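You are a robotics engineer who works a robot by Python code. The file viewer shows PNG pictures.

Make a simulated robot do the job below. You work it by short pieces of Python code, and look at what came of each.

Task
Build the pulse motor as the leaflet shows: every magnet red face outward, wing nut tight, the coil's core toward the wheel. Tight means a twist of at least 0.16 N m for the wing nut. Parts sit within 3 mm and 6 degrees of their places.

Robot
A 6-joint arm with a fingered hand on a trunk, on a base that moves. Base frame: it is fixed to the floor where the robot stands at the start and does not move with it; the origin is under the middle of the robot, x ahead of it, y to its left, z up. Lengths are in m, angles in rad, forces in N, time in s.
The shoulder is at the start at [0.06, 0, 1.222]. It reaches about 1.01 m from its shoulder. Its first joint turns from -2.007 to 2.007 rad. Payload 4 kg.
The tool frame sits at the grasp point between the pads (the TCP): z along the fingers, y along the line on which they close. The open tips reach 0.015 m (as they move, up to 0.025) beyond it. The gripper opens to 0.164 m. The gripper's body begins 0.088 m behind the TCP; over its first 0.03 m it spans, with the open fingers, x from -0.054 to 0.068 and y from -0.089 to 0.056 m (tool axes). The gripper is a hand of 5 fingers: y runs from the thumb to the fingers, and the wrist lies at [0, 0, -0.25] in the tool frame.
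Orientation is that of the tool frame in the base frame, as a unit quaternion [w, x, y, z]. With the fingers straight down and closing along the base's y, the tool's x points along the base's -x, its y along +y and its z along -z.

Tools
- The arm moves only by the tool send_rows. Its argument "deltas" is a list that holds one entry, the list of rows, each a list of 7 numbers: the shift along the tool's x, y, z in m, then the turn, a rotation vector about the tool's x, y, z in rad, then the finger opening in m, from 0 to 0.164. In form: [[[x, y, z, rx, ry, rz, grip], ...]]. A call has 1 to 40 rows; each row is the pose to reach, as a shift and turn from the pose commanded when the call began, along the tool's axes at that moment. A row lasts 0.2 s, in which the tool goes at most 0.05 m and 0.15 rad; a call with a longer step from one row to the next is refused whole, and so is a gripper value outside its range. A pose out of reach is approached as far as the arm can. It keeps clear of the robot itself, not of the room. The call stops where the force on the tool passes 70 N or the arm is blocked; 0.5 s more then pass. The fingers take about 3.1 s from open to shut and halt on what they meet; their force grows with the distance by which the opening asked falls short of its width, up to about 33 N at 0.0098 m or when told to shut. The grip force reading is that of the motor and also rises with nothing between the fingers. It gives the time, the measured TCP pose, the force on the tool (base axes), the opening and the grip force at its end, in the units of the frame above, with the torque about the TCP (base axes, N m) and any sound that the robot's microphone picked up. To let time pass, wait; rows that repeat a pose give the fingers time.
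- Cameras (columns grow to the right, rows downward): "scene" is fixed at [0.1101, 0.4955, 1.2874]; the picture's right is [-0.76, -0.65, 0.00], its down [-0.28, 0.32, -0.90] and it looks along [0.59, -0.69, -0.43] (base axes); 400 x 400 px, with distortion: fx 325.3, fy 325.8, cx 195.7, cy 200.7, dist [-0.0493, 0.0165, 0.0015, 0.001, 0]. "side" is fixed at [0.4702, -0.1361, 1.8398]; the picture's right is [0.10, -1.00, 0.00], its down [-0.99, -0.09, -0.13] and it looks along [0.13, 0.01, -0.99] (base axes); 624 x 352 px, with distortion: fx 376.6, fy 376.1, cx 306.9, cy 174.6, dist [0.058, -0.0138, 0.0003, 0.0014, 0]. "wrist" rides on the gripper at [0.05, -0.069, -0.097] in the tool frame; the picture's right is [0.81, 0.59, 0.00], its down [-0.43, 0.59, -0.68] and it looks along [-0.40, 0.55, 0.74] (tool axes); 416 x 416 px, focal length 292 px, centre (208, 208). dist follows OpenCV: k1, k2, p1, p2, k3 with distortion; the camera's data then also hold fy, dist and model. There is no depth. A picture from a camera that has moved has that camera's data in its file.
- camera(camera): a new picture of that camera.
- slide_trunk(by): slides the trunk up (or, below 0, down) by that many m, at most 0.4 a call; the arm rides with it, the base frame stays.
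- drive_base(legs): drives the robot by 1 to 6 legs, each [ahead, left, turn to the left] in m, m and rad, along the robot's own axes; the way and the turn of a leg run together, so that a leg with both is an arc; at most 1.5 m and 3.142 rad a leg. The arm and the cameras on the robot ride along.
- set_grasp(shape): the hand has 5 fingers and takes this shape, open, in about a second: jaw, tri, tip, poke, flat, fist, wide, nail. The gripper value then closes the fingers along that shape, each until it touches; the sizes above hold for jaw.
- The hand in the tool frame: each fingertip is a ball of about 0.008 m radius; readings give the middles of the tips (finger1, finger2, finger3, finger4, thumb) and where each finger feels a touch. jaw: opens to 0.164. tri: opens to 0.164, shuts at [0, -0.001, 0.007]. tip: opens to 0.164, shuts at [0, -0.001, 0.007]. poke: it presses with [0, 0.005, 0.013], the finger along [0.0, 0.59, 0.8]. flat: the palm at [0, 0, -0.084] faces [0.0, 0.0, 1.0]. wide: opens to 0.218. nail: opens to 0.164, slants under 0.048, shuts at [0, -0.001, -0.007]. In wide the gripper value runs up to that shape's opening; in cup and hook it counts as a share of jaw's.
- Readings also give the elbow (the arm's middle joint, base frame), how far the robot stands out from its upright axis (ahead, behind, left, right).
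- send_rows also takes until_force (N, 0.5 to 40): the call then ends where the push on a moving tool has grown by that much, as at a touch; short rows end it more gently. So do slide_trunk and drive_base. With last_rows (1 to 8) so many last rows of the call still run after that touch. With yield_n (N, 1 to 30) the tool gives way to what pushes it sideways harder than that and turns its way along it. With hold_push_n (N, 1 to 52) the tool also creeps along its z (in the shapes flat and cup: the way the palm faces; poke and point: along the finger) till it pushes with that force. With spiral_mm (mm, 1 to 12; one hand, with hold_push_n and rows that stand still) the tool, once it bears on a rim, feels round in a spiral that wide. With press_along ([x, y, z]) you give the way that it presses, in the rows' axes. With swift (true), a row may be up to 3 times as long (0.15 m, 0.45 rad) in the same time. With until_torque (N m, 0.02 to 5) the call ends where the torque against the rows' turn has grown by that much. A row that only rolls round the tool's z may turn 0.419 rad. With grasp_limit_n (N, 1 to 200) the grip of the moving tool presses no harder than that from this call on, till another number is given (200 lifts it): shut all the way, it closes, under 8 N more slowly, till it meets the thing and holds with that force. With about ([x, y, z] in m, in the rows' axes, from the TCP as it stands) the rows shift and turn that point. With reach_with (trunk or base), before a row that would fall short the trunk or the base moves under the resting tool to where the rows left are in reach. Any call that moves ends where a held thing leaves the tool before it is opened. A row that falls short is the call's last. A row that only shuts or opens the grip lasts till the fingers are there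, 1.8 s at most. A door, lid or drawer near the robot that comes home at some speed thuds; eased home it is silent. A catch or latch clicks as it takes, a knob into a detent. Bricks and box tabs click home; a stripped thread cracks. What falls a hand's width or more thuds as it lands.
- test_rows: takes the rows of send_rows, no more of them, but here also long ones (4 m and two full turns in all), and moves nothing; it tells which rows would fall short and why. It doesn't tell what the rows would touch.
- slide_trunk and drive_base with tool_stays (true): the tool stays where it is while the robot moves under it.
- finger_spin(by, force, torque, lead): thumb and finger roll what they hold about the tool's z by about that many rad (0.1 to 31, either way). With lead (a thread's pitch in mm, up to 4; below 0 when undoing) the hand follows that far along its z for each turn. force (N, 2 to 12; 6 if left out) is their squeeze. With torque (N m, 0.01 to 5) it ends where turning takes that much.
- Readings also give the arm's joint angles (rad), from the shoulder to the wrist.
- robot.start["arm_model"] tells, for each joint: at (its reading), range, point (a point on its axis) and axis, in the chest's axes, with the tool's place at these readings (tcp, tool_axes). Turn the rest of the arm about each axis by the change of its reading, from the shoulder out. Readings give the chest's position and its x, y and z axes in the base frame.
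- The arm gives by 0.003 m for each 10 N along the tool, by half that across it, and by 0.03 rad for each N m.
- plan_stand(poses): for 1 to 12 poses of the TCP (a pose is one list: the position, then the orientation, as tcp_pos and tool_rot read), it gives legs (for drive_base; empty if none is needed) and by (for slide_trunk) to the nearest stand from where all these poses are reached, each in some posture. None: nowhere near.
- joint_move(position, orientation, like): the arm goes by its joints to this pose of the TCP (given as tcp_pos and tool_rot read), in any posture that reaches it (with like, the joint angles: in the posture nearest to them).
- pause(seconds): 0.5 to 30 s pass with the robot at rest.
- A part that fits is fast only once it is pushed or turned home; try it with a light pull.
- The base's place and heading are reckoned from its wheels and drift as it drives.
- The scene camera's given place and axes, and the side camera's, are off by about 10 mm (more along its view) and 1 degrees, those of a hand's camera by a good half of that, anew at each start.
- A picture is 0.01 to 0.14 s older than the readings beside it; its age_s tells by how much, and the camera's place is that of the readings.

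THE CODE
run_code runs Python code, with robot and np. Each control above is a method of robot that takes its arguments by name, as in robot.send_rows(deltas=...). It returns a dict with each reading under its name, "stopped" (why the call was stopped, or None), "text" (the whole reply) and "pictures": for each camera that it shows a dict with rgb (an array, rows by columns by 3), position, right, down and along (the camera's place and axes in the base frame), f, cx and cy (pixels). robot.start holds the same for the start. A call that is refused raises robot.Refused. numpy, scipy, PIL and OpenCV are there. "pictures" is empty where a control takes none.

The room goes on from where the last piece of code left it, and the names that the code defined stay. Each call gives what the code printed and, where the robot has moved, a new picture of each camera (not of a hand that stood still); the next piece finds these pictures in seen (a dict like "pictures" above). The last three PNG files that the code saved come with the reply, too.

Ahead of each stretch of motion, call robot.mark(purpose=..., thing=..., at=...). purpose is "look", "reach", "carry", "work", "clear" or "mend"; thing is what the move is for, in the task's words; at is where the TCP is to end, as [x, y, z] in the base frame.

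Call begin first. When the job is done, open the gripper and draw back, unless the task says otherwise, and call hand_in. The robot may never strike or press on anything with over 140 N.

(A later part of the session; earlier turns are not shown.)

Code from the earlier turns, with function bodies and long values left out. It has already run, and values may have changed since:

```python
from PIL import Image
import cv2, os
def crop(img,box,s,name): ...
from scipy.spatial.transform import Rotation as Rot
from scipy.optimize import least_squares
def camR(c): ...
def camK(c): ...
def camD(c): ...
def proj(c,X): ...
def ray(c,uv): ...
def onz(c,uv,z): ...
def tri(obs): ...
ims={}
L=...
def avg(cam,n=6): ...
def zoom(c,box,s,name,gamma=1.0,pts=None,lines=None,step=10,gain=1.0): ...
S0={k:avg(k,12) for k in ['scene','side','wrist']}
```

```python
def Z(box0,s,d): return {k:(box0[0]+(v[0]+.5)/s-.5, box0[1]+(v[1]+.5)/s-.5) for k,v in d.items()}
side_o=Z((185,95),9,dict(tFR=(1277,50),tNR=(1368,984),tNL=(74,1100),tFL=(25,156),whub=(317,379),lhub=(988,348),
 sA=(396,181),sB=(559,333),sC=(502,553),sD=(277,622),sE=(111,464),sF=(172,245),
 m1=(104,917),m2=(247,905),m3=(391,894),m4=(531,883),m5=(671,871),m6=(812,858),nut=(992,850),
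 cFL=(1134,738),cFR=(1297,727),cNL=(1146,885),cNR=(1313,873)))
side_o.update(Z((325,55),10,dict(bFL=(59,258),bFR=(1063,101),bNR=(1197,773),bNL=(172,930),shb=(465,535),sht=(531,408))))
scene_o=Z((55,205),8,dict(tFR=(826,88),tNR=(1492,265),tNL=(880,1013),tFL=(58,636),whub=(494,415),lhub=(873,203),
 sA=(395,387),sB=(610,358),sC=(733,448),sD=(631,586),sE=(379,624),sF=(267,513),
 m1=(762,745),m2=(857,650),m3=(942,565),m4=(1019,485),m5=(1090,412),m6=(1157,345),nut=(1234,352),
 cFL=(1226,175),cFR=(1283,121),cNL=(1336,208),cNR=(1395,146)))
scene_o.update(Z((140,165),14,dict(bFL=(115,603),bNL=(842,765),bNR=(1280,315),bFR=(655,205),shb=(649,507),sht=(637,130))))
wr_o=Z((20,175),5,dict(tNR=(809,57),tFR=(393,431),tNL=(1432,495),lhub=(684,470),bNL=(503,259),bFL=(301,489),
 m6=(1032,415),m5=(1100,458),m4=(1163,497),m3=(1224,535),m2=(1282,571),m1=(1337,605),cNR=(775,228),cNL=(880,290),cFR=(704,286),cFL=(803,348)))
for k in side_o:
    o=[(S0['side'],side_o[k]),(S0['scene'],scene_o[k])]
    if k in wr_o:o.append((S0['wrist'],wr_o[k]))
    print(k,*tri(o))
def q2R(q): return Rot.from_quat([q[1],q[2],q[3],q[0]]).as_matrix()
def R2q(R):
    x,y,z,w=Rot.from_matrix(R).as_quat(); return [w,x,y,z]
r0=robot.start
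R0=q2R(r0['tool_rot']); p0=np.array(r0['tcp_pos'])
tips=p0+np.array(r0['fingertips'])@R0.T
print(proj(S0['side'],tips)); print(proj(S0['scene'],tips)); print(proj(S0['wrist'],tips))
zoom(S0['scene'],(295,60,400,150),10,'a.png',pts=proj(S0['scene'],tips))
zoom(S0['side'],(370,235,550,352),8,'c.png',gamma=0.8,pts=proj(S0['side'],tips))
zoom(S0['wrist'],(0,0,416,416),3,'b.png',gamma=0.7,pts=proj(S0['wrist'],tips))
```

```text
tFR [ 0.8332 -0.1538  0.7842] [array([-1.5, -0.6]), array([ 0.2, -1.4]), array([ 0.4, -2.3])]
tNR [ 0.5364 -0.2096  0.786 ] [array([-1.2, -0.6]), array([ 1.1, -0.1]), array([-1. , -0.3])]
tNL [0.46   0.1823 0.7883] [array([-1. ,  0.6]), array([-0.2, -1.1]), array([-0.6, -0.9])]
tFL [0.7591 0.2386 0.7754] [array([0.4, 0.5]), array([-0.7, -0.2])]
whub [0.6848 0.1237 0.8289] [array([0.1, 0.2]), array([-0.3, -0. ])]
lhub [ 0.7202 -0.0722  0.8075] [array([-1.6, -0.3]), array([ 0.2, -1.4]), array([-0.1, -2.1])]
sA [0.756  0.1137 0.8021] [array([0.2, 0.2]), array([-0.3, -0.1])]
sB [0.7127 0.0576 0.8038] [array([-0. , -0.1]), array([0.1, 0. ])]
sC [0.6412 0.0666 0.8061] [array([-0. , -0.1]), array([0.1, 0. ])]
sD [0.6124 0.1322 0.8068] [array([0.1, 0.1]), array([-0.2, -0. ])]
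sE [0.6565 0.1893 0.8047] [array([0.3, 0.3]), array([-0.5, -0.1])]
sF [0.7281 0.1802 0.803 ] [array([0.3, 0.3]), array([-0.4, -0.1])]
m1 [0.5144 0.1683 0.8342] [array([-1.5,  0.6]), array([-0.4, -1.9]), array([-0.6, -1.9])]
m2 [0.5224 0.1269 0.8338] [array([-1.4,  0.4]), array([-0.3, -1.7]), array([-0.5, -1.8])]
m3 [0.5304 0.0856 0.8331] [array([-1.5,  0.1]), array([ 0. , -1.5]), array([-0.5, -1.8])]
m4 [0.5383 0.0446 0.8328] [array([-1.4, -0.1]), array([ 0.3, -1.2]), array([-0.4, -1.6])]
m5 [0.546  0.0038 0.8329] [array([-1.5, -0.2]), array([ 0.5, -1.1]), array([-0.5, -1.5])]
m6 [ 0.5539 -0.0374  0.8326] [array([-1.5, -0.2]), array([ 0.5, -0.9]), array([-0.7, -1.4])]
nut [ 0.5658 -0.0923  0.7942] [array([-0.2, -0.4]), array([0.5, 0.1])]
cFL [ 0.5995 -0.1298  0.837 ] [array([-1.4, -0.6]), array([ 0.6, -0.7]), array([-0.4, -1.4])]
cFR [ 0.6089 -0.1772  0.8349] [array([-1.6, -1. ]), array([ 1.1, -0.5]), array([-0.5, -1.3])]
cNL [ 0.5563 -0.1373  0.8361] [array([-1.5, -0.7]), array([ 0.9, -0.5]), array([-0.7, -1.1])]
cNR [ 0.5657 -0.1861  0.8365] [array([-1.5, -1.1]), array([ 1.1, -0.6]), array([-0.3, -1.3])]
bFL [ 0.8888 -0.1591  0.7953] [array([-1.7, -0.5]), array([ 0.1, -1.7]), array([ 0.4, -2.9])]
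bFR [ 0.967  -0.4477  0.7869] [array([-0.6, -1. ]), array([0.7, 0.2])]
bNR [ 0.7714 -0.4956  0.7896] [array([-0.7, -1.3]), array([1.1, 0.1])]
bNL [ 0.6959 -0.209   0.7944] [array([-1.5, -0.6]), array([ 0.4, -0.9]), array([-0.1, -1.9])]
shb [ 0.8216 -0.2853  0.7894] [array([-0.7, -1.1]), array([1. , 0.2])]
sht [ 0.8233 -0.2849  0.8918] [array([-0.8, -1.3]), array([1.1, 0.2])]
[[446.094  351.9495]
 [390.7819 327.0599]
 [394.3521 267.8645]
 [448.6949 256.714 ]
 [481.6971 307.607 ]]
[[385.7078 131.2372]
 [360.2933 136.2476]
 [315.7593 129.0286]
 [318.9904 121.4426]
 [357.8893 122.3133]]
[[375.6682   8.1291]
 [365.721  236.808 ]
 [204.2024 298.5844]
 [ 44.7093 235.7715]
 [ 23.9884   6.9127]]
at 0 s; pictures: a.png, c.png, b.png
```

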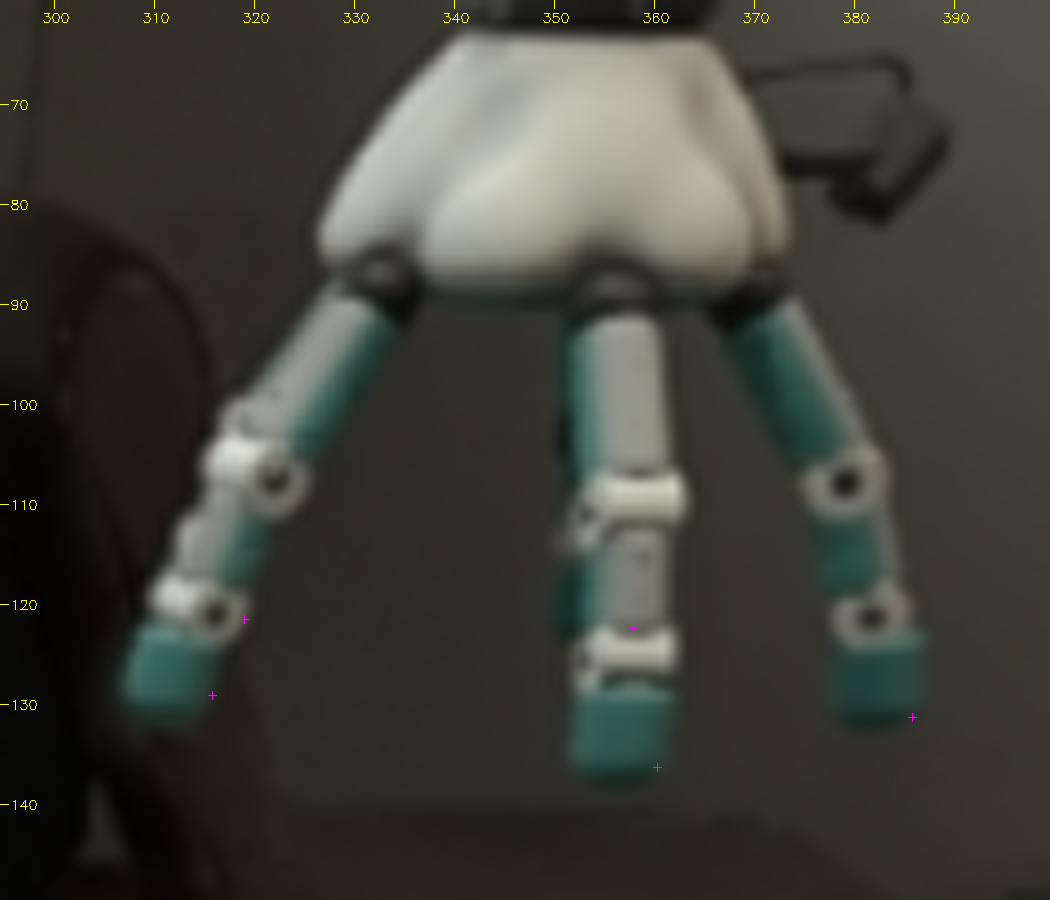

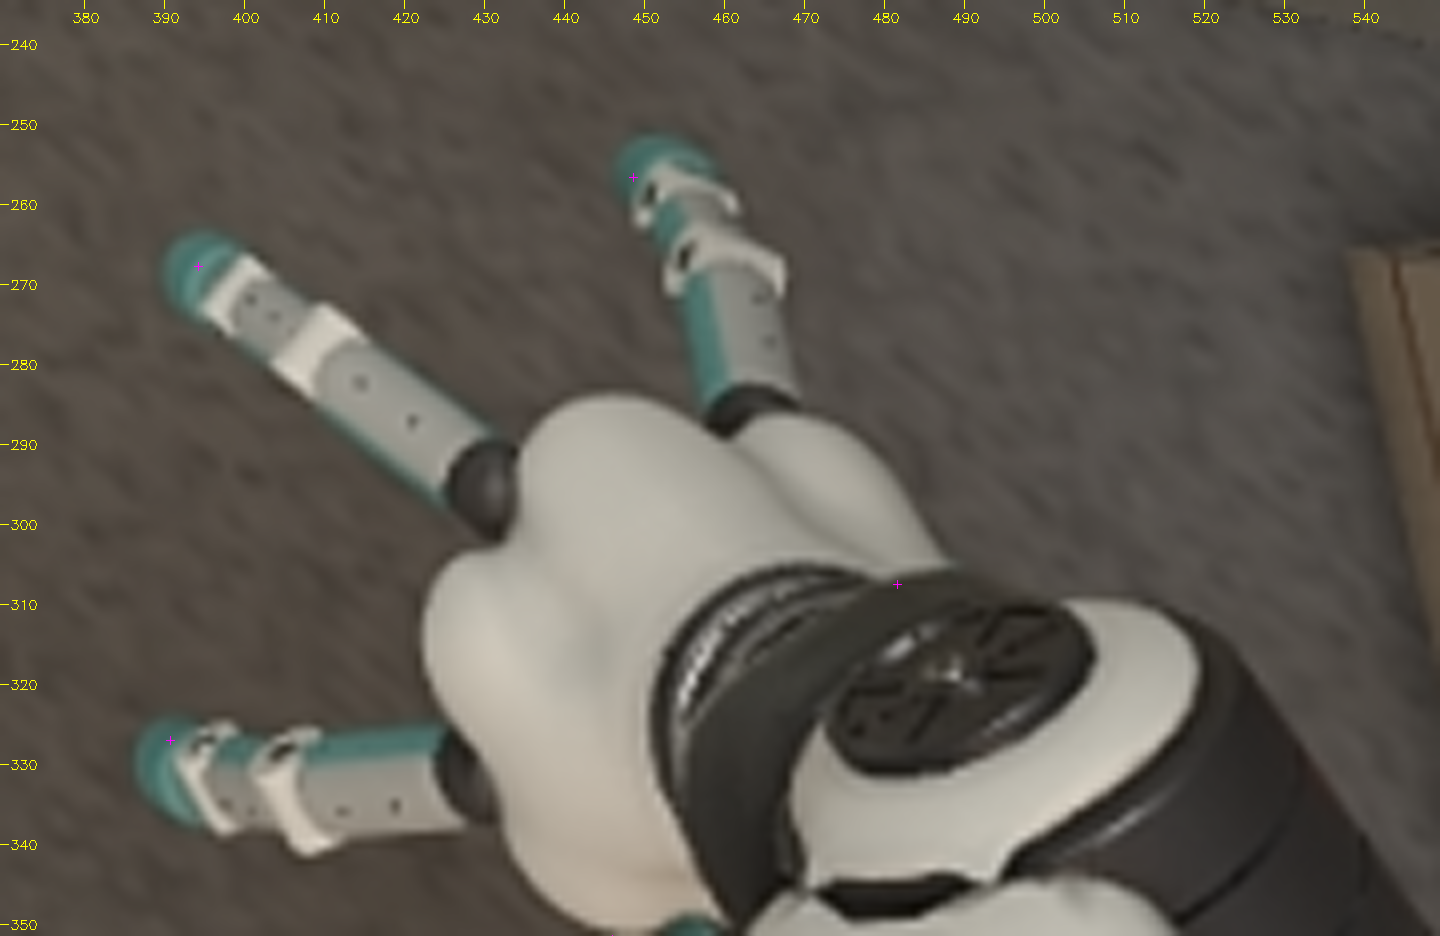

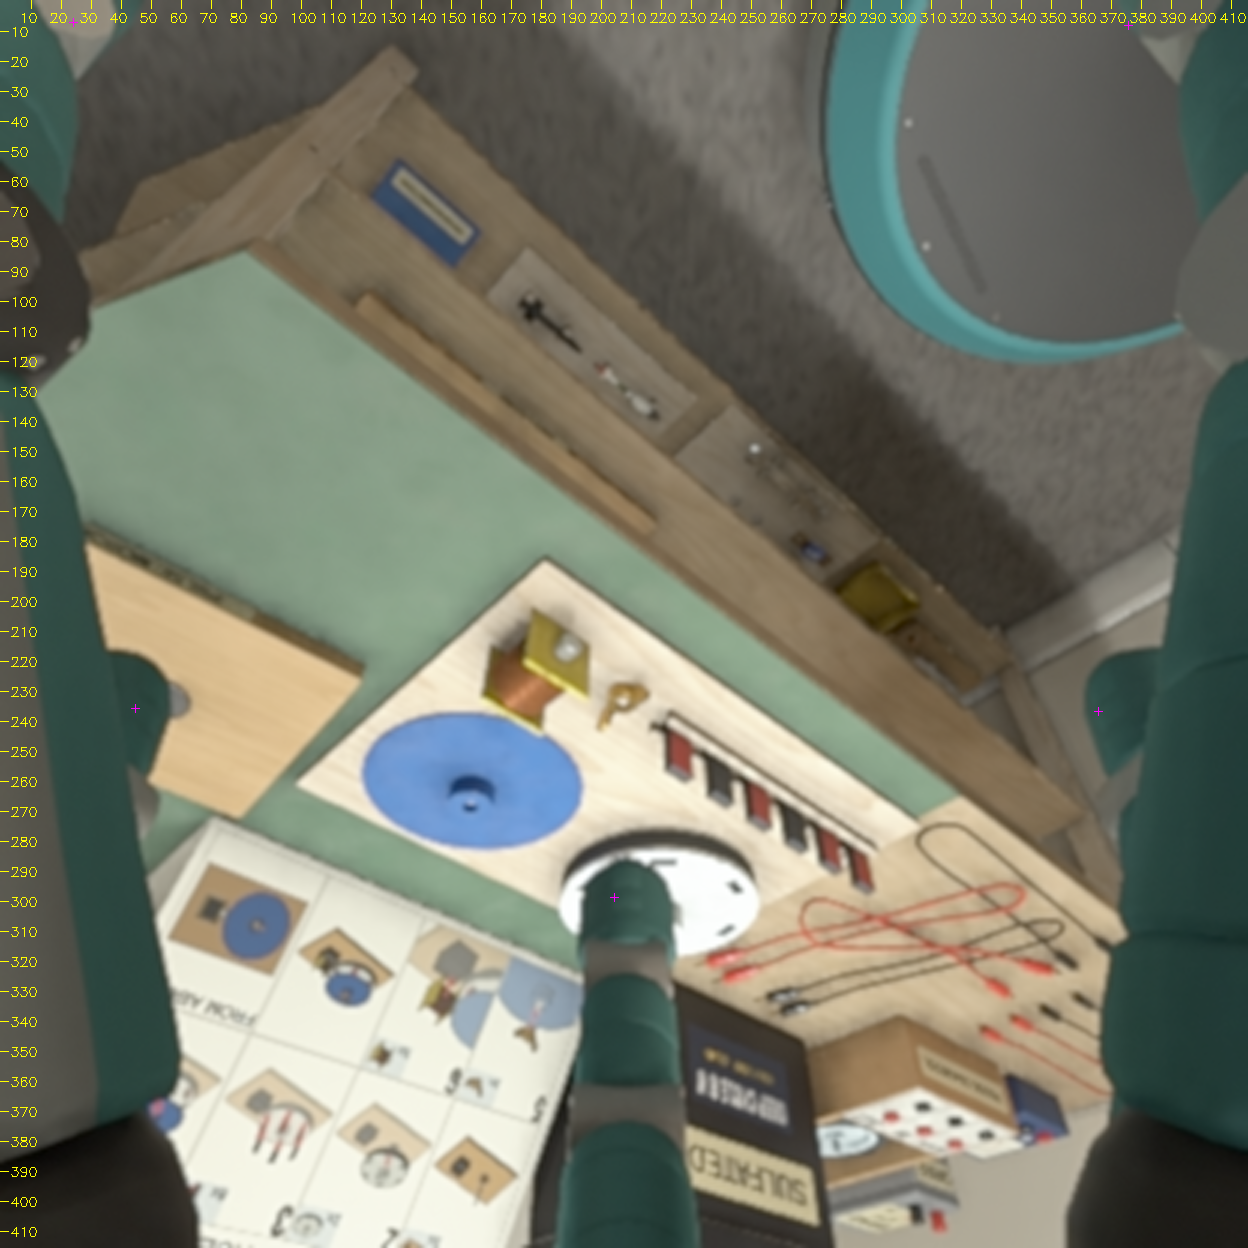

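```python
def adj(c,p):
    d=dict(c); R=camR(c)@Rot.from_rotvec(p[3:6]).as_matrix().T
    d['position']=c['position']+p[:3]; d['right'],d['down'],d['along']=R; return d
def adjw(c,p,e=None):
    # p: correction in camera axes (same for every wrist picture); e: per picture base-frame pose error
    d=dict(c); R=camR(c)
    U,_,Vt=np.linalg.svd(R); R=U@Vt
    d['position']=c['position']+R.T@p[:3]; R=Rot.from_rotvec(p[3:6]).as_matrix()@R
    d['right'],d['down'],d['along']=R
    if e is not None: d=adj(d,e)
    return d
groups=[['tFR','tNR','tNL','tFL'],['sA','sB','sC','sD','sE','sF'],['m1','m2','m3','m4','m5','m6'],['cFL','cFR','cNL','cNR'],['bFL','bFR','bNR','bNL']]
names=list(side_o)
X0={k:tri([(S0['side'],side_o[k]),(S0['scene'],scene_o[k])])[0] for k in names}
tip_side={1:(390.9,330.6),2:(394.6,268.4),3:(451.4,256.2)}
tip_scene={0:(382.3,128.6),1:(356.3,134.0),2:(311.0,128.0)}
def res(x):
    cs=adj(S0['side'],x[:6]); cc=adj(S0['scene'],x[6:12]); cw=adjw(S0['wrist'],x[12:18])
    X=dict(zip(names,x[18:].reshape(-1,3))); r=[]
    for c,o in((cs,side_o),(cc,scene_o),(cw,wr_o)):
        r.append(((proj(c,[X[k] for k in o])-np.array(list(o.values())))/0.3).ravel())
    for c,o in((cs,tip_side),(cc,tip_scene)):
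        r.append(((proj(c,tips[list(o)])-np.array(list(o.values())))/1.0).ravel())
    for g in groups:
        z=np.array([X[k][2] for k in g]); r.append((z-z.mean())/0.0003)
    r.append((X['sht']-X['shb'])[:2]/0.0005)
    r+= [x[:3]/0.008,x[3:6]/0.012,x[6:9]/0.008,x[9:12]/0.012,x[12:15]/0.004,x[15:18]/0.007]
    return np.concatenate(r)
s=least_squares(res,np.r_[np.zeros(18),np.array([X0[k] for k in names]).ravel()],loss='soft_l1')
x=s.x; print(s.cost,x[:18].reshape(3,6))
X=dict(zip(names,x[18:].reshape(-1,3)))
for k in names: print(k,X[k])
CS=adj(S0['side'],x[:6]); CC=adj(S0['scene'],x[6:12]); HE=x[12:18].copy()
zt=X['tNR'][2]-0.005
print('edge',onz(CS,[(416,212),(300,221.5),(193,231),(470,65)],zt))
print('holder',tri([(CS,Z((325,55),10,{0:(1016,312)})[0]),(CC,Z((140,165),14,{0:(805,178)})[0])]))
zoom(S0['side'],(150,190,450,352),5,'a.png',gamma=0.6,step=20)
zoom(S0['scene'],(130,200,330,400),6,'b.png',gamma=0.6,step=20)
```

```text
20.955164824849593 [[-0.001  -0.0031 -0.0141  0.0017 -0.0015  0.0014]
 [-0.0036 -0.0052  0.0021  0.0102 -0.0108 -0.0094]
 [-0.0028 -0.0003  0.0084 -0.0123  0.0007 -0.0028]]
tFR [ 0.8285 -0.159   0.7828]
tNR [ 0.5346 -0.2135  0.7828]
tNL [0.462  0.1756 0.7828]
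tFL [0.755  0.2321 0.7828]
whub [0.6813 0.1181 0.8341]
lhub [ 0.7175 -0.0782  0.8052]
sA [0.7508 0.1085 0.8096]
sB [0.7084 0.053  0.8096]
sC [0.6385 0.0618 0.8097]
sD [0.6108 0.1267 0.8097]
sE [0.6541 0.1833 0.8096]
sF [0.7242 0.1742 0.8096]
m1 [0.5158 0.161  0.8289]
m2 [0.5233 0.1197 0.8289]
m3 [0.5309 0.0785 0.8289]
m4 [0.5384 0.0377 0.8289]
m5 [ 0.5458 -0.0027  0.829 ]
m6 [ 0.5531 -0.0436  0.829 ]
nut [ 0.5633 -0.0952  0.7958]
cFL [ 0.5976 -0.1351  0.8338]
cFR [ 0.6056 -0.1824  0.8336]
cNL [ 0.5545 -0.1425  0.8336]
cNR [ 0.564  -0.1907  0.8337]
bFL [ 0.8836 -0.1643  0.7936]
bFR [ 0.9554 -0.4443  0.7936]
bNR [ 0.7634 -0.4925  0.7935]
bNL [ 0.6921 -0.2134  0.7935]
shb [ 0.8136 -0.2851  0.7951]
sht [ 0.8136 -0.285   0.8974]
edge [[ 0.5348 -0.4328  0.7778]
 [ 0.4773 -0.1176  0.7778]
 [ 0.4237  0.1715  0.7778]
 [ 0.9714 -0.5591  0.7778]]
holder (array([ 0.8791, -0.4253,  0.8263]), [array([-0. , -0.1]), array([0., 0.])])
at 0 s; pictures: a.png, b.png
```

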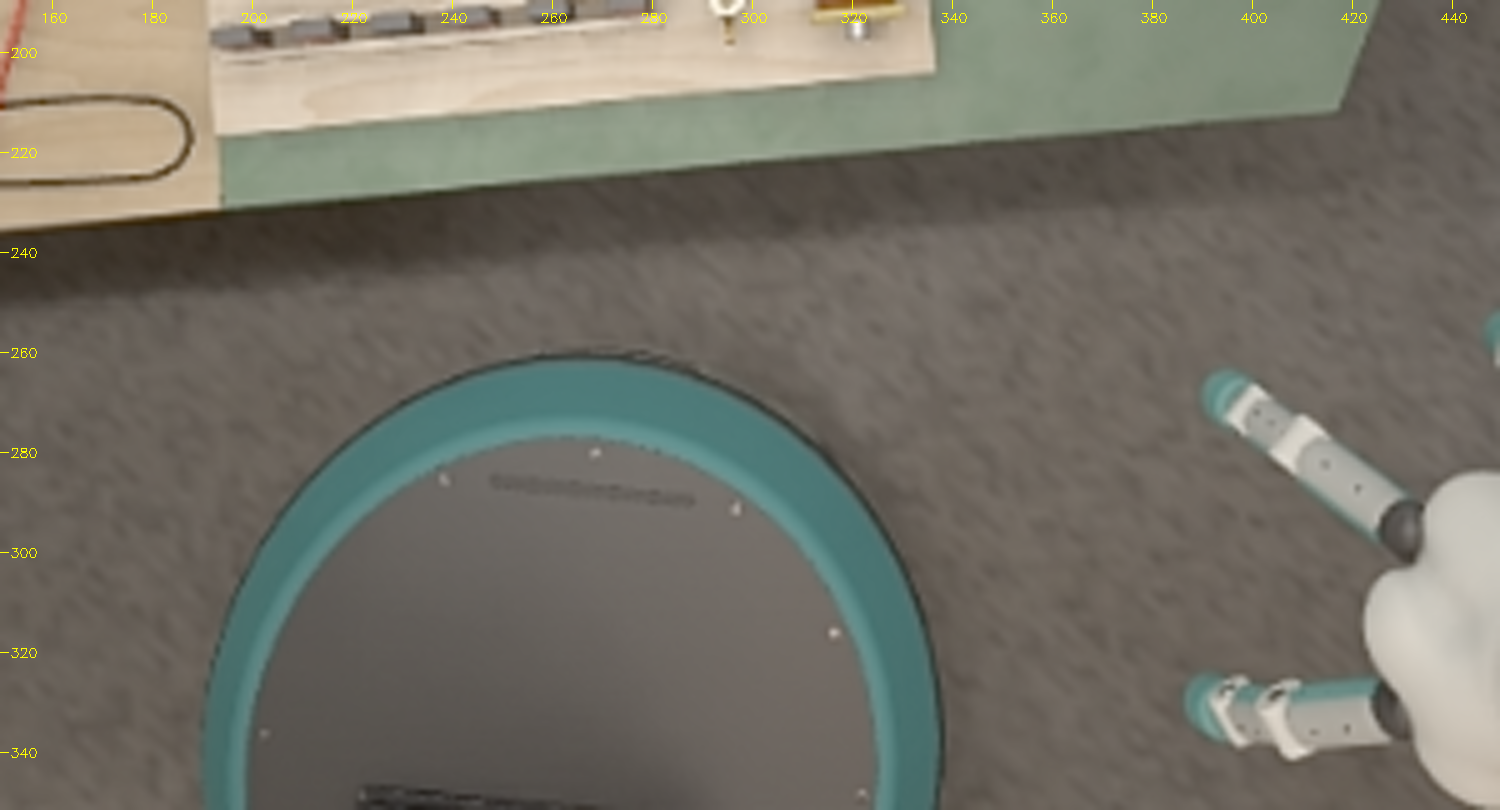

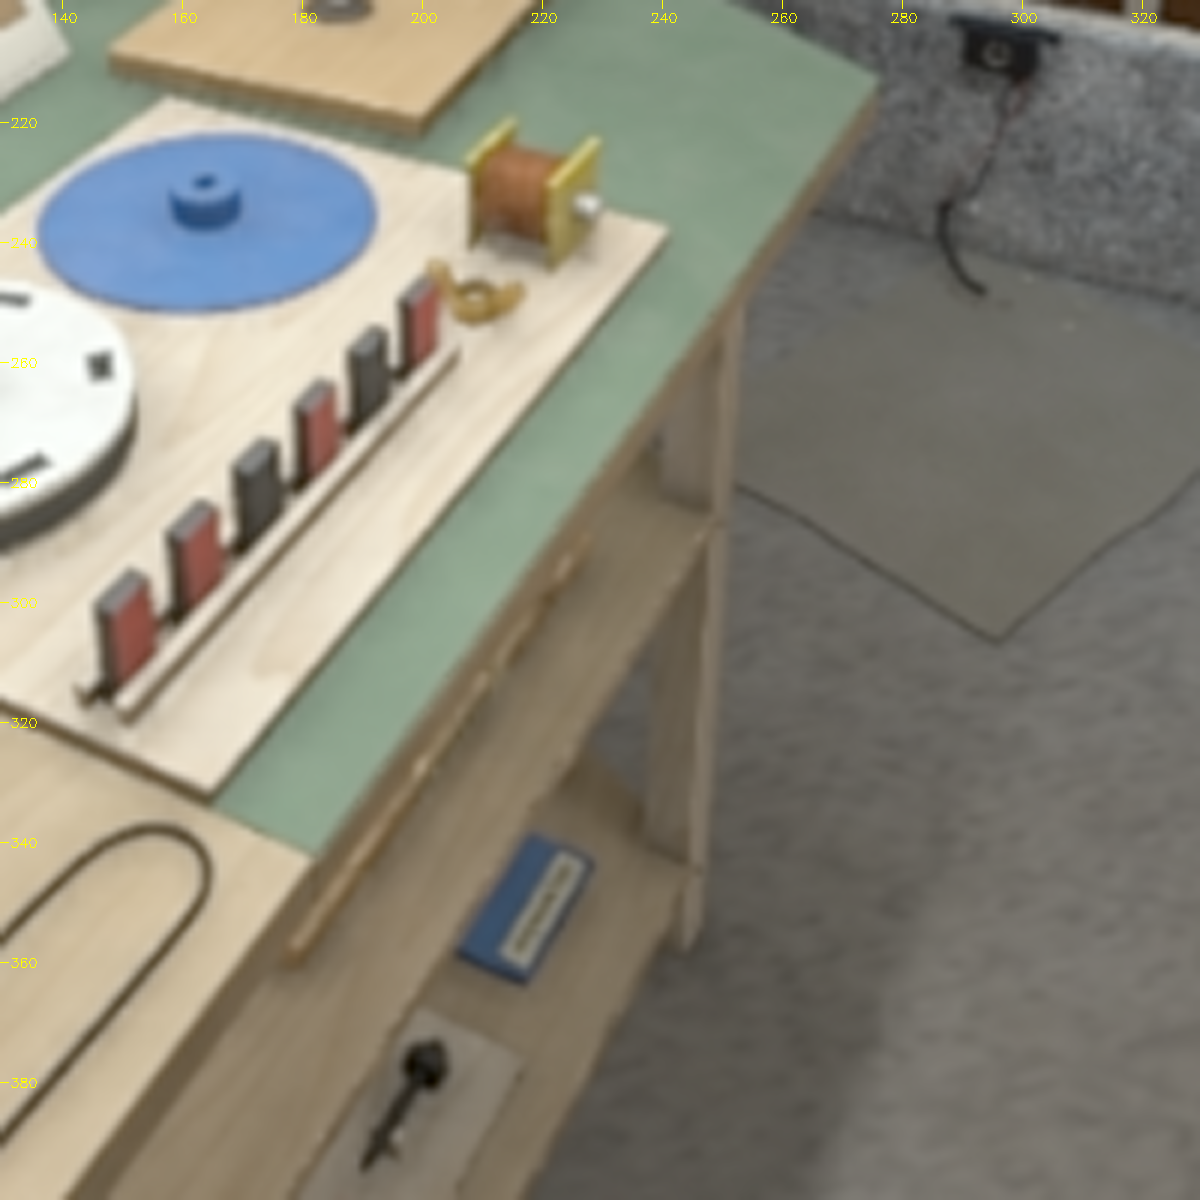

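```python
def Rth(th):
    # tool straight down, tool y (thumb -> fingers) at heading th (deg)
    t=np.radians(th); y=np.array([np.cos(t),np.sin(t),0]); z=np.array([0,0,-1.]); return np.c_[np.cross(y,z),y,z]
def ik(p,th,base=(0.145,-0.27),zs=1.2236):
    w=np.array(p)+[0,0,0.25]-np.array([base[0]+0.06,base[1],zs])
    r=np.hypot(w[0],w[1]); d=np.hypot(r,w[2]); a,b=0.355,0.406
    if d>a+b: return ('far',d)
    al=np.arctan2(r,w[2]); A=np.arccos((a*a+d*d-b*b)/(2*a*d)); B=np.arccos((b*b+d*d-a*a)/(2*b*d))
    q2=al-A-0.109; q4=al+B+0.097-q2; az=np.arctan2(w[1],w[0])
    return np.round([d,-az,q2,q4,np.pi-q2-q4,az-np.radians(th)],3)
print(ik([0.3525,-0.3804,1.1136],90,(0,0)))
PP=dict(wheel=(0.681,0.118,0.82),wheelhi=(0.681,0.118,0.96),shafthi=(0.814,-0.285,0.97),shaft=(0.814,-0.285,0.83),far=(0.886,-0.29,0.84),farhi=(0.886,-0.29,0.93),hold=(0.862,-0.40,0.84),holdhi=(0.862,-0.40,0.92),m1=(0.516,0.161,0.83),nut=(0.563,-0.095,0.80),coil=(0.58,-0.163,0.82))
for k,p in PP.items(): print(k,ik(p,11),ik(p,11,zs=1.17))
print(robot.plan_stand(poses=[list(p)+R2q(Rth(11)) for p in PP.values()]))
```

```text
[ 0.5    0.915  0.244  1.92   0.978 -2.486]
wheel [ 0.633 -0.684  1.072  1.386  0.684  0.492] [ 0.622 -0.684  0.961  1.436  0.745  0.492]
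wheelhi [ 0.614 -0.684  0.802  1.472  0.868  0.492] [ 0.615 -0.684  0.717  1.467  0.957  0.492]
shafthi [ 0.609  0.025  0.773  1.495  0.874 -0.217] [ 0.611  0.025  0.69   1.486  0.966 -0.217]
shaft [ 0.626  0.025  1.04   1.419  0.682 -0.217] [ 0.616  0.025  0.93   1.465  0.746 -0.217]
far [ 0.694  0.029  1.202  1.052  0.887 -0.221] [ 0.686  0.029  1.098  1.104  0.94  -0.221]
farhi [ 0.683  0.029  1.034  1.124  0.984 -0.221] [ 0.681  0.029  0.951  1.131  1.059 -0.221]
hold [ 0.683  0.195  1.168  1.122  0.852 -0.387] [ 0.674  0.195  1.063  1.171  0.907 -0.387]
holdhi [ 0.672  0.195  1.016  1.186  0.94  -0.387] [ 0.67   0.195  0.93   1.198  1.014 -0.387]
m1 [ 0.551 -0.946  0.897  1.734  0.51   0.754] [ 0.539 -0.946  0.777  1.778  0.587  0.754]
nut [ 0.435 -0.455  0.81   2.138  0.193  0.263] [ 0.416 -0.455  0.656  2.197  0.289  0.263]
coil [ 0.419 -0.278  0.744  2.188  0.21   0.086] [ 0.403 -0.278  0.588  2.24   0.314  0.086]
{'stopped': None, 'text': 'legs: [[0.225, -0.225, 0.0]]\nby: 0.0', 'legs': [[0.225, -0.225, 0.0]], 'by': 0.0, 'pictures': {}}
at 0 s; pictures: scene, wrist, side
```

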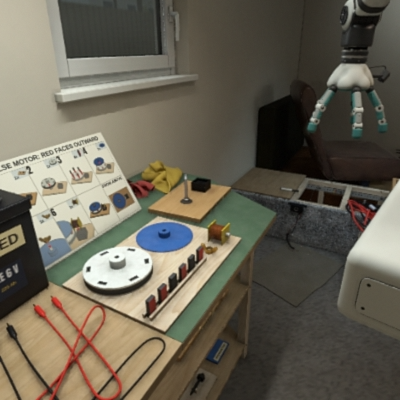

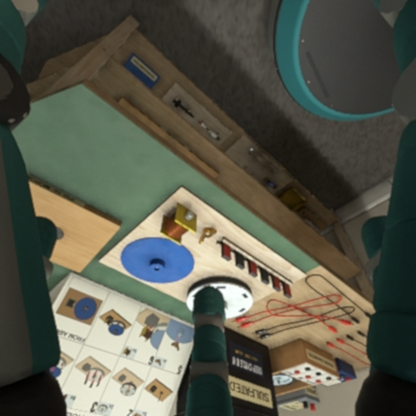

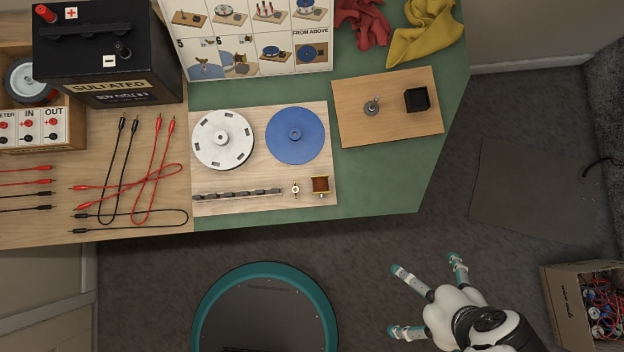

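```python
def rel(pc,Rc,p,R,g):
    return list(Rc.T@(np.array(p)-pc))+list(Rot.from_matrix(Rc.T@R).as_rotvec())+[g]
for base in [(0.145,-0.27)]:
    rows=[rel(p0,R0,np.array(PP[k])-[base[0],base[1],0],Rth(11),0.1) for k in ['wheelhi','wheel','wheelhi','shafthi','shaft','far','farhi','holdhi','hold','holdhi','nut','m1','coil']]
    print(robot.test_rows(deltas=[rows])['text'])
```

```text
every row is in reach
fingertips at the last pose, as now bent (base frame): [[0.39, 0.185, 0.813], [0.495, 0.173, 0.813], [0.516, 0.069, 0.813], [0.423, 0.018, 0.813], [0.346, 0.09, 0.813]]
at 0 s; pictures: scene, wrist, side
```

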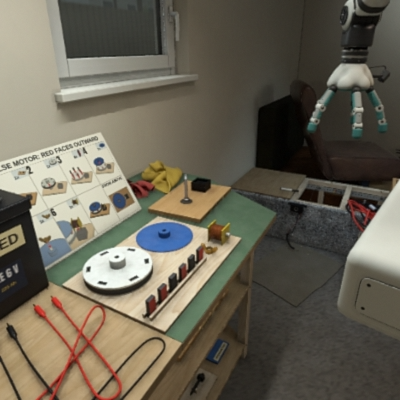

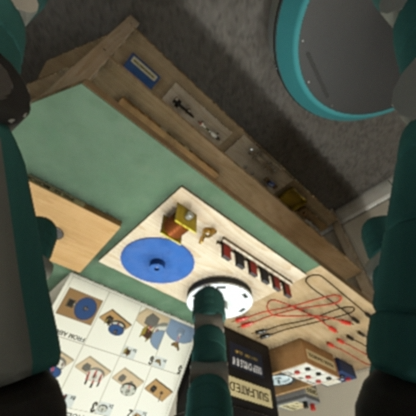

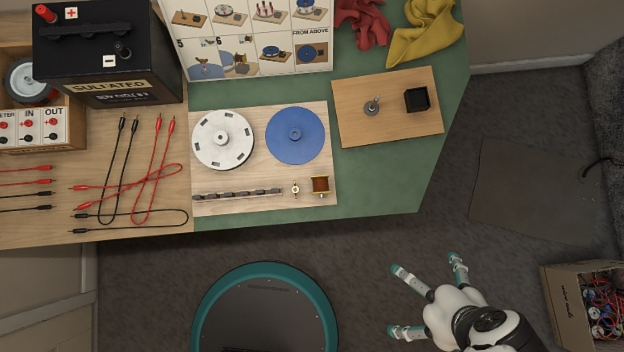

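```python
robot.mark(purpose="reach",thing="wheel",at=[0.497,-0.65,1.114])
r=robot.drive_base(legs=[[0.143,-0.27,0.0]])
print(r['text'])
```

```text
time: 2.5
tcp_pos: [0.4955, -0.6545, 1.1128]
tool_rot: [-0.001, 0.001, 1.0, 0.001]
ft_force: [0.6, 0.3, 0.0]
ft_torque: [0.03, -0.01, 0.01]
gripper_width: 0.1638
finger_force: 0.1
shape: jaw
fingertips: [[0.085, -0.0288, 0.0075], [0.053, 0.0729, 0.0068], [-0.0533, 0.0724, 0.0067], [-0.0843, -0.0277, 0.0072], [0.001, -0.0903, 0.0069]]
joint angles: [0.916, 0.239, 0.0, 1.918, 0.0, 0.986, -2.487]
elbow: [0.2766, -0.3697, 1.5585]
trunk travel left (down, up): [-0.75, 0.24]
robot x, y, heading: [0.1423, -0.2737, -0.003]
stands out: [0.449, 0.35, 0.308, 0.48]
chest position: [0.1457, -0.2732, 1.2214]
chest axes: [[1.0, -0.0024, -0.0007], [0.0024, 1.0, 0.0006], [0.0007, -0.0006, 1.0]]
at 2 s; pictures: scene, wrist, side
```

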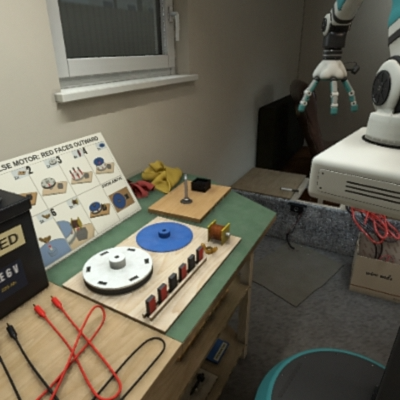

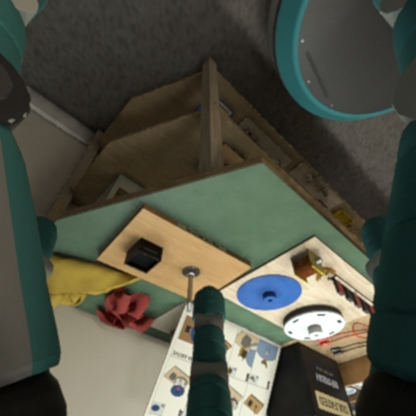

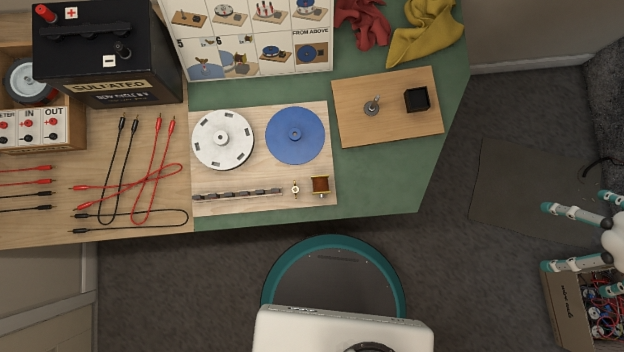

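```python
from scipy.spatial.transform import Slerp
W=[]   # wrist pictures with readings
def snap(r,n=8):
    c=avg('wrist',n); c['tcp']=np.array(r['tcp_pos']); c['R']=q2R(r['tool_rot']); c['tips']=np.array(r['fingertips']); c['q']=r['joint angles']
    W.append(c); return len(W)-1
class St: pass
st=St(); st.p=np.array(r['tcp_pos']); st.R=q2R(r['tool_rot']); st.g=0.164; st.r=r
def brief(r):
    R=q2R(r['tool_rot']); th=np.degrees(np.arctan2(R[1,1],R[0,1]))
    print('t',r['time'],'p',r['tcp_pos'],'th %.1f'%th,'zax',R[:,2].round(3),'F',r['ft_force'],'T',r['ft_torque'],'w',r['gripper_width'],'ff',r['finger_force'],'| stopped:',r['stopped'])
    known=('time','tcp_pos','tool_rot','ft_force','ft_torque','gripper_width','finger_force','shape','fingertips','joint angles','elbow','trunk travel','robot x','stands out','chest')
    for l in r['text'].split('\n'):
        if not l.startswith(known): print('   ',l)
def send(poses,**kw):
    rows=[rel(st.p,st.R,p,R,float(g)) for p,R,g in poses]
    r=robot.send_rows(deltas=[rows],**kw); st.r=r
    if r['stopped'] or 'hold_push_n' in kw or 'yield_n' in kw:
        st.p=np.array(r['tcp_pos']); st.R=q2R(r['tool_rot'])
    else: st.p,st.R=np.array(poses[-1][0],float),poses[-1][1]
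    st.g=poses[-1][2]; brief(r); return r
def plan(wps,R1=None,g1=None,v=0.045,w=0.14,blend=0.03,rot=(0,1),gs=(0,1),acc=0.014,vend=0.004):
    # polyline with rounded corners, eased at both ends; turn and opening spread over parts of the way
    P=[st.p]+[np.array(p,float) for p in wps]; R1=st.R if R1 is None else R1; g1=st.g if g1 is None else g1
    pts=[P[0]]
    for i in range(1,len(P)-1):
        a,b,c=P[i-1],P[i],P[i+1]; la,lc=np.linalg.norm(a-b),np.linalg.norm(c-b)
        bl=blend[i-1] if np.ndim(blend) else blend
        A=b+(a-b)/la*min(bl,la*(0.5 if i>1 else 0.9)); C=b+(c-b)/lc*min(bl,lc*(0.5 if i<len(P)-2 else 0.9))
        pts+=[(1-t)**2*A+2*t*(1-t)*b+t*t*C for t in np.linspace(0,1,15)]
    pts.append(P[-1]); pts=np.array(pts); s=np.r_[0,np.cumsum(np.linalg.norm(np.diff(pts,axis=0),axis=1)+1e-9)]; L=s[-1]
    rv=Rot.from_matrix(st.R.T@R1).as_rotvec() if not hasattr(R1,'rv') else None
    ang=np.linalg.norm(rv); ss=np.linspace(0,L,400); ds=ss[1]
    vm=np.full(400,v); inr=(ss/L>=rot[0]-0.05)&(ss/L<=rot[1]+0.05)
    if ang>1e-4: vm[inr]=np.minimum(v,w*L*(rot[1]-rot[0])/ang)
    vm[0]=min(vm[0],0.008); vm[-1]=min(vm[-1],vend)
    for i in range(1,400): vm[i]=min(vm[i],np.sqrt(vm[i-1]**2+2*acc*ds))
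    for i in range(398,-1,-1): vm[i]=min(vm[i],np.sqrt(vm[i+1]**2+2*acc*ds))
    t=np.r_[0,np.cumsum(ds/(0.5*(vm[1:]+vm[:-1])))]; n=max(1,int(np.ceil(t[-1])))
    out=[]
    for k in range(1,n+1):
        sk=np.interp(k*t[-1]/n,t,ss); u=sk/L
        p=np.array([np.interp(sk,s,pts[:,j]) for j in range(3)])
        fr=np.clip((u-rot[0])/(rot[1]-rot[0]),0,1); fg=np.clip((u-gs[0])/(gs[1]-gs[0]),0,1)
        out.append((p,st.R@Rot.from_rotvec(rv*fr).as_matrix(),st.g+(g1-st.g)*fg))
    return out
def go(wps,R1=None,g1=None,opt={},**kw): return send(plan(wps,R1,g1,**kw),**opt)
snap(r)
robot.mark(purpose="reach",thing="wheel",at=[0.66,-0.35,0.99])
r=go([(0.66,-0.35,0.99)],Rth(62))
i=snap(r); zoom(W[i],(0,0,416,416),3,'a.png',gamma=0.8,step=20)
```

```text
t 5.7 p [0.6593, -0.3503, 0.9921] th 62.1 zax [-0.    -0.002 -1.   ] F [-0.1, 0.3, 0.6] T [-0.01, 0.0, -0.02] w 0.1638 ff 0.1 | stopped: None
    joints allow a turn about the tool's z of: [4.189, -1.745]
at 6 s; pictures: scene, wrist, side, a.png
```

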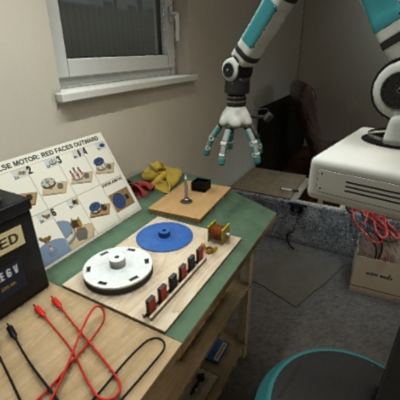

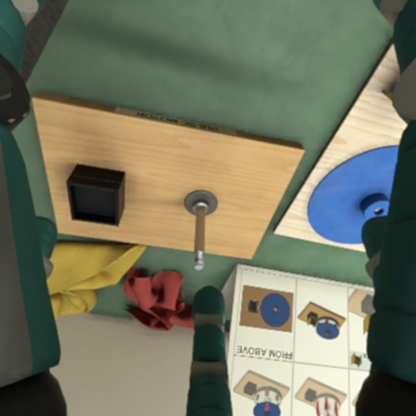

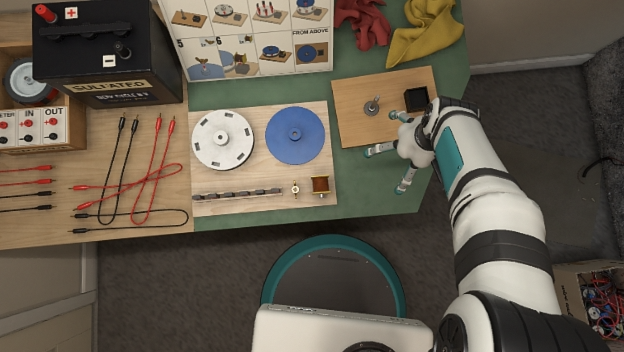

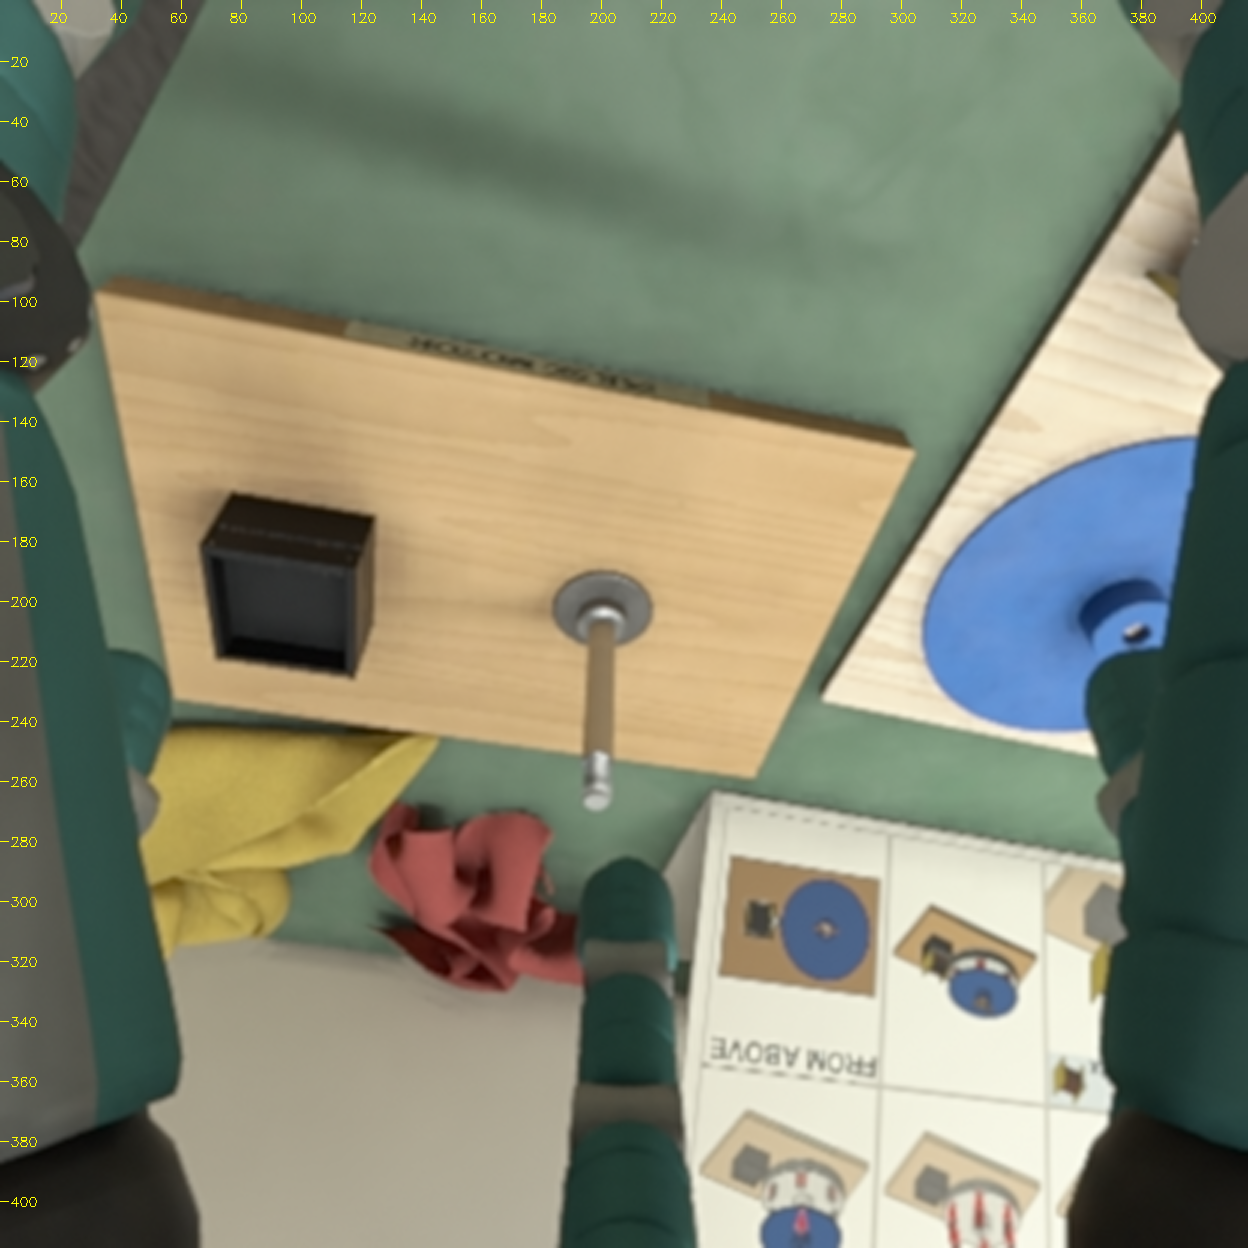

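```python
W[0]['cmd']=(np.array([0.4955,-0.6545,1.1128]),W[0]['R']); W[1]['cmd']=(st.p.copy(),st.R.copy())
for c,(p,R) in [(S0['wrist'],(p0,R0))]+[(c,(c['tcp'],c['R'])) for c in W]:
    print(R.T@(c['position']-p),(camR(c)@R).round(4).ravel(), c['position'])
print(st.r['text'])
zoom(W[1],(25,80,175,245),8,'a.png',gamma=0.55)
zoom(W[1],(170,135,320,280),8,'b.png',gamma=0.9)
zoom(W[0],(85,150,385,350),5,'c.png',gamma=0.8)
```

```text
[ 0.0533 -0.0704 -0.0965] [ 0.8092  0.5875 -0.0019 -0.4331  0.5943 -0.6776 -0.397   0.5492  0.7354] [ 0.2992 -0.4508  1.2101]
[ 0.0528 -0.0687 -0.0975] [ 0.8087  0.5883  0.002  -0.4317  0.5955 -0.6776 -0.3998  0.547   0.7355] [ 0.4428 -0.7233  1.2103]
[ 0.0516 -0.0693 -0.0958] [ 0.8089  0.588   0.0008 -0.432   0.595  -0.6777 -0.3991  0.5479  0.7352] [ 0.5813 -0.3872  1.088 ]
time: 5.7
tcp_pos: [0.6593, -0.3503, 0.9921]
tool_rot: [0.0, 0.241, 0.971, -0.001]
ft_force: [-0.1, 0.3, 0.6]
ft_torque: [-0.01, 0.0, -0.02]
gripper_width: 0.1638
finger_force: 0.1
shape: jaw
fingertips: [[0.085, -0.0288, 0.0075], [0.053, 0.0729, 0.0068], [-0.0533, 0.0724, 0.0067], [-0.0843, -0.0277, 0.0072], [0.001, -0.0903, 0.0069]]
joint angles: [0.166, 0.405, 0.0, 2.054, -0.002, 0.681, -1.251]
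elbow: [0.3773, -0.3021, 1.53]
joints allow a turn about the tool's z of: [4.189, -1.745]
trunk travel left (down, up): [-0.75, 0.24]
robot x, y, heading: [0.1423, -0.2737, -0.003]
stands out: [0.608, 0.35, 0.308, 0.308]
chest position: [0.145, -0.2737, 1.2216]
chest axes: [[1.0, -0.0023, -0.0013], [0.0023, 1.0, -0.0005], [0.0013, 0.0005, 1.0]]
at 6 s; pictures: a.png, b.png, c.png
```

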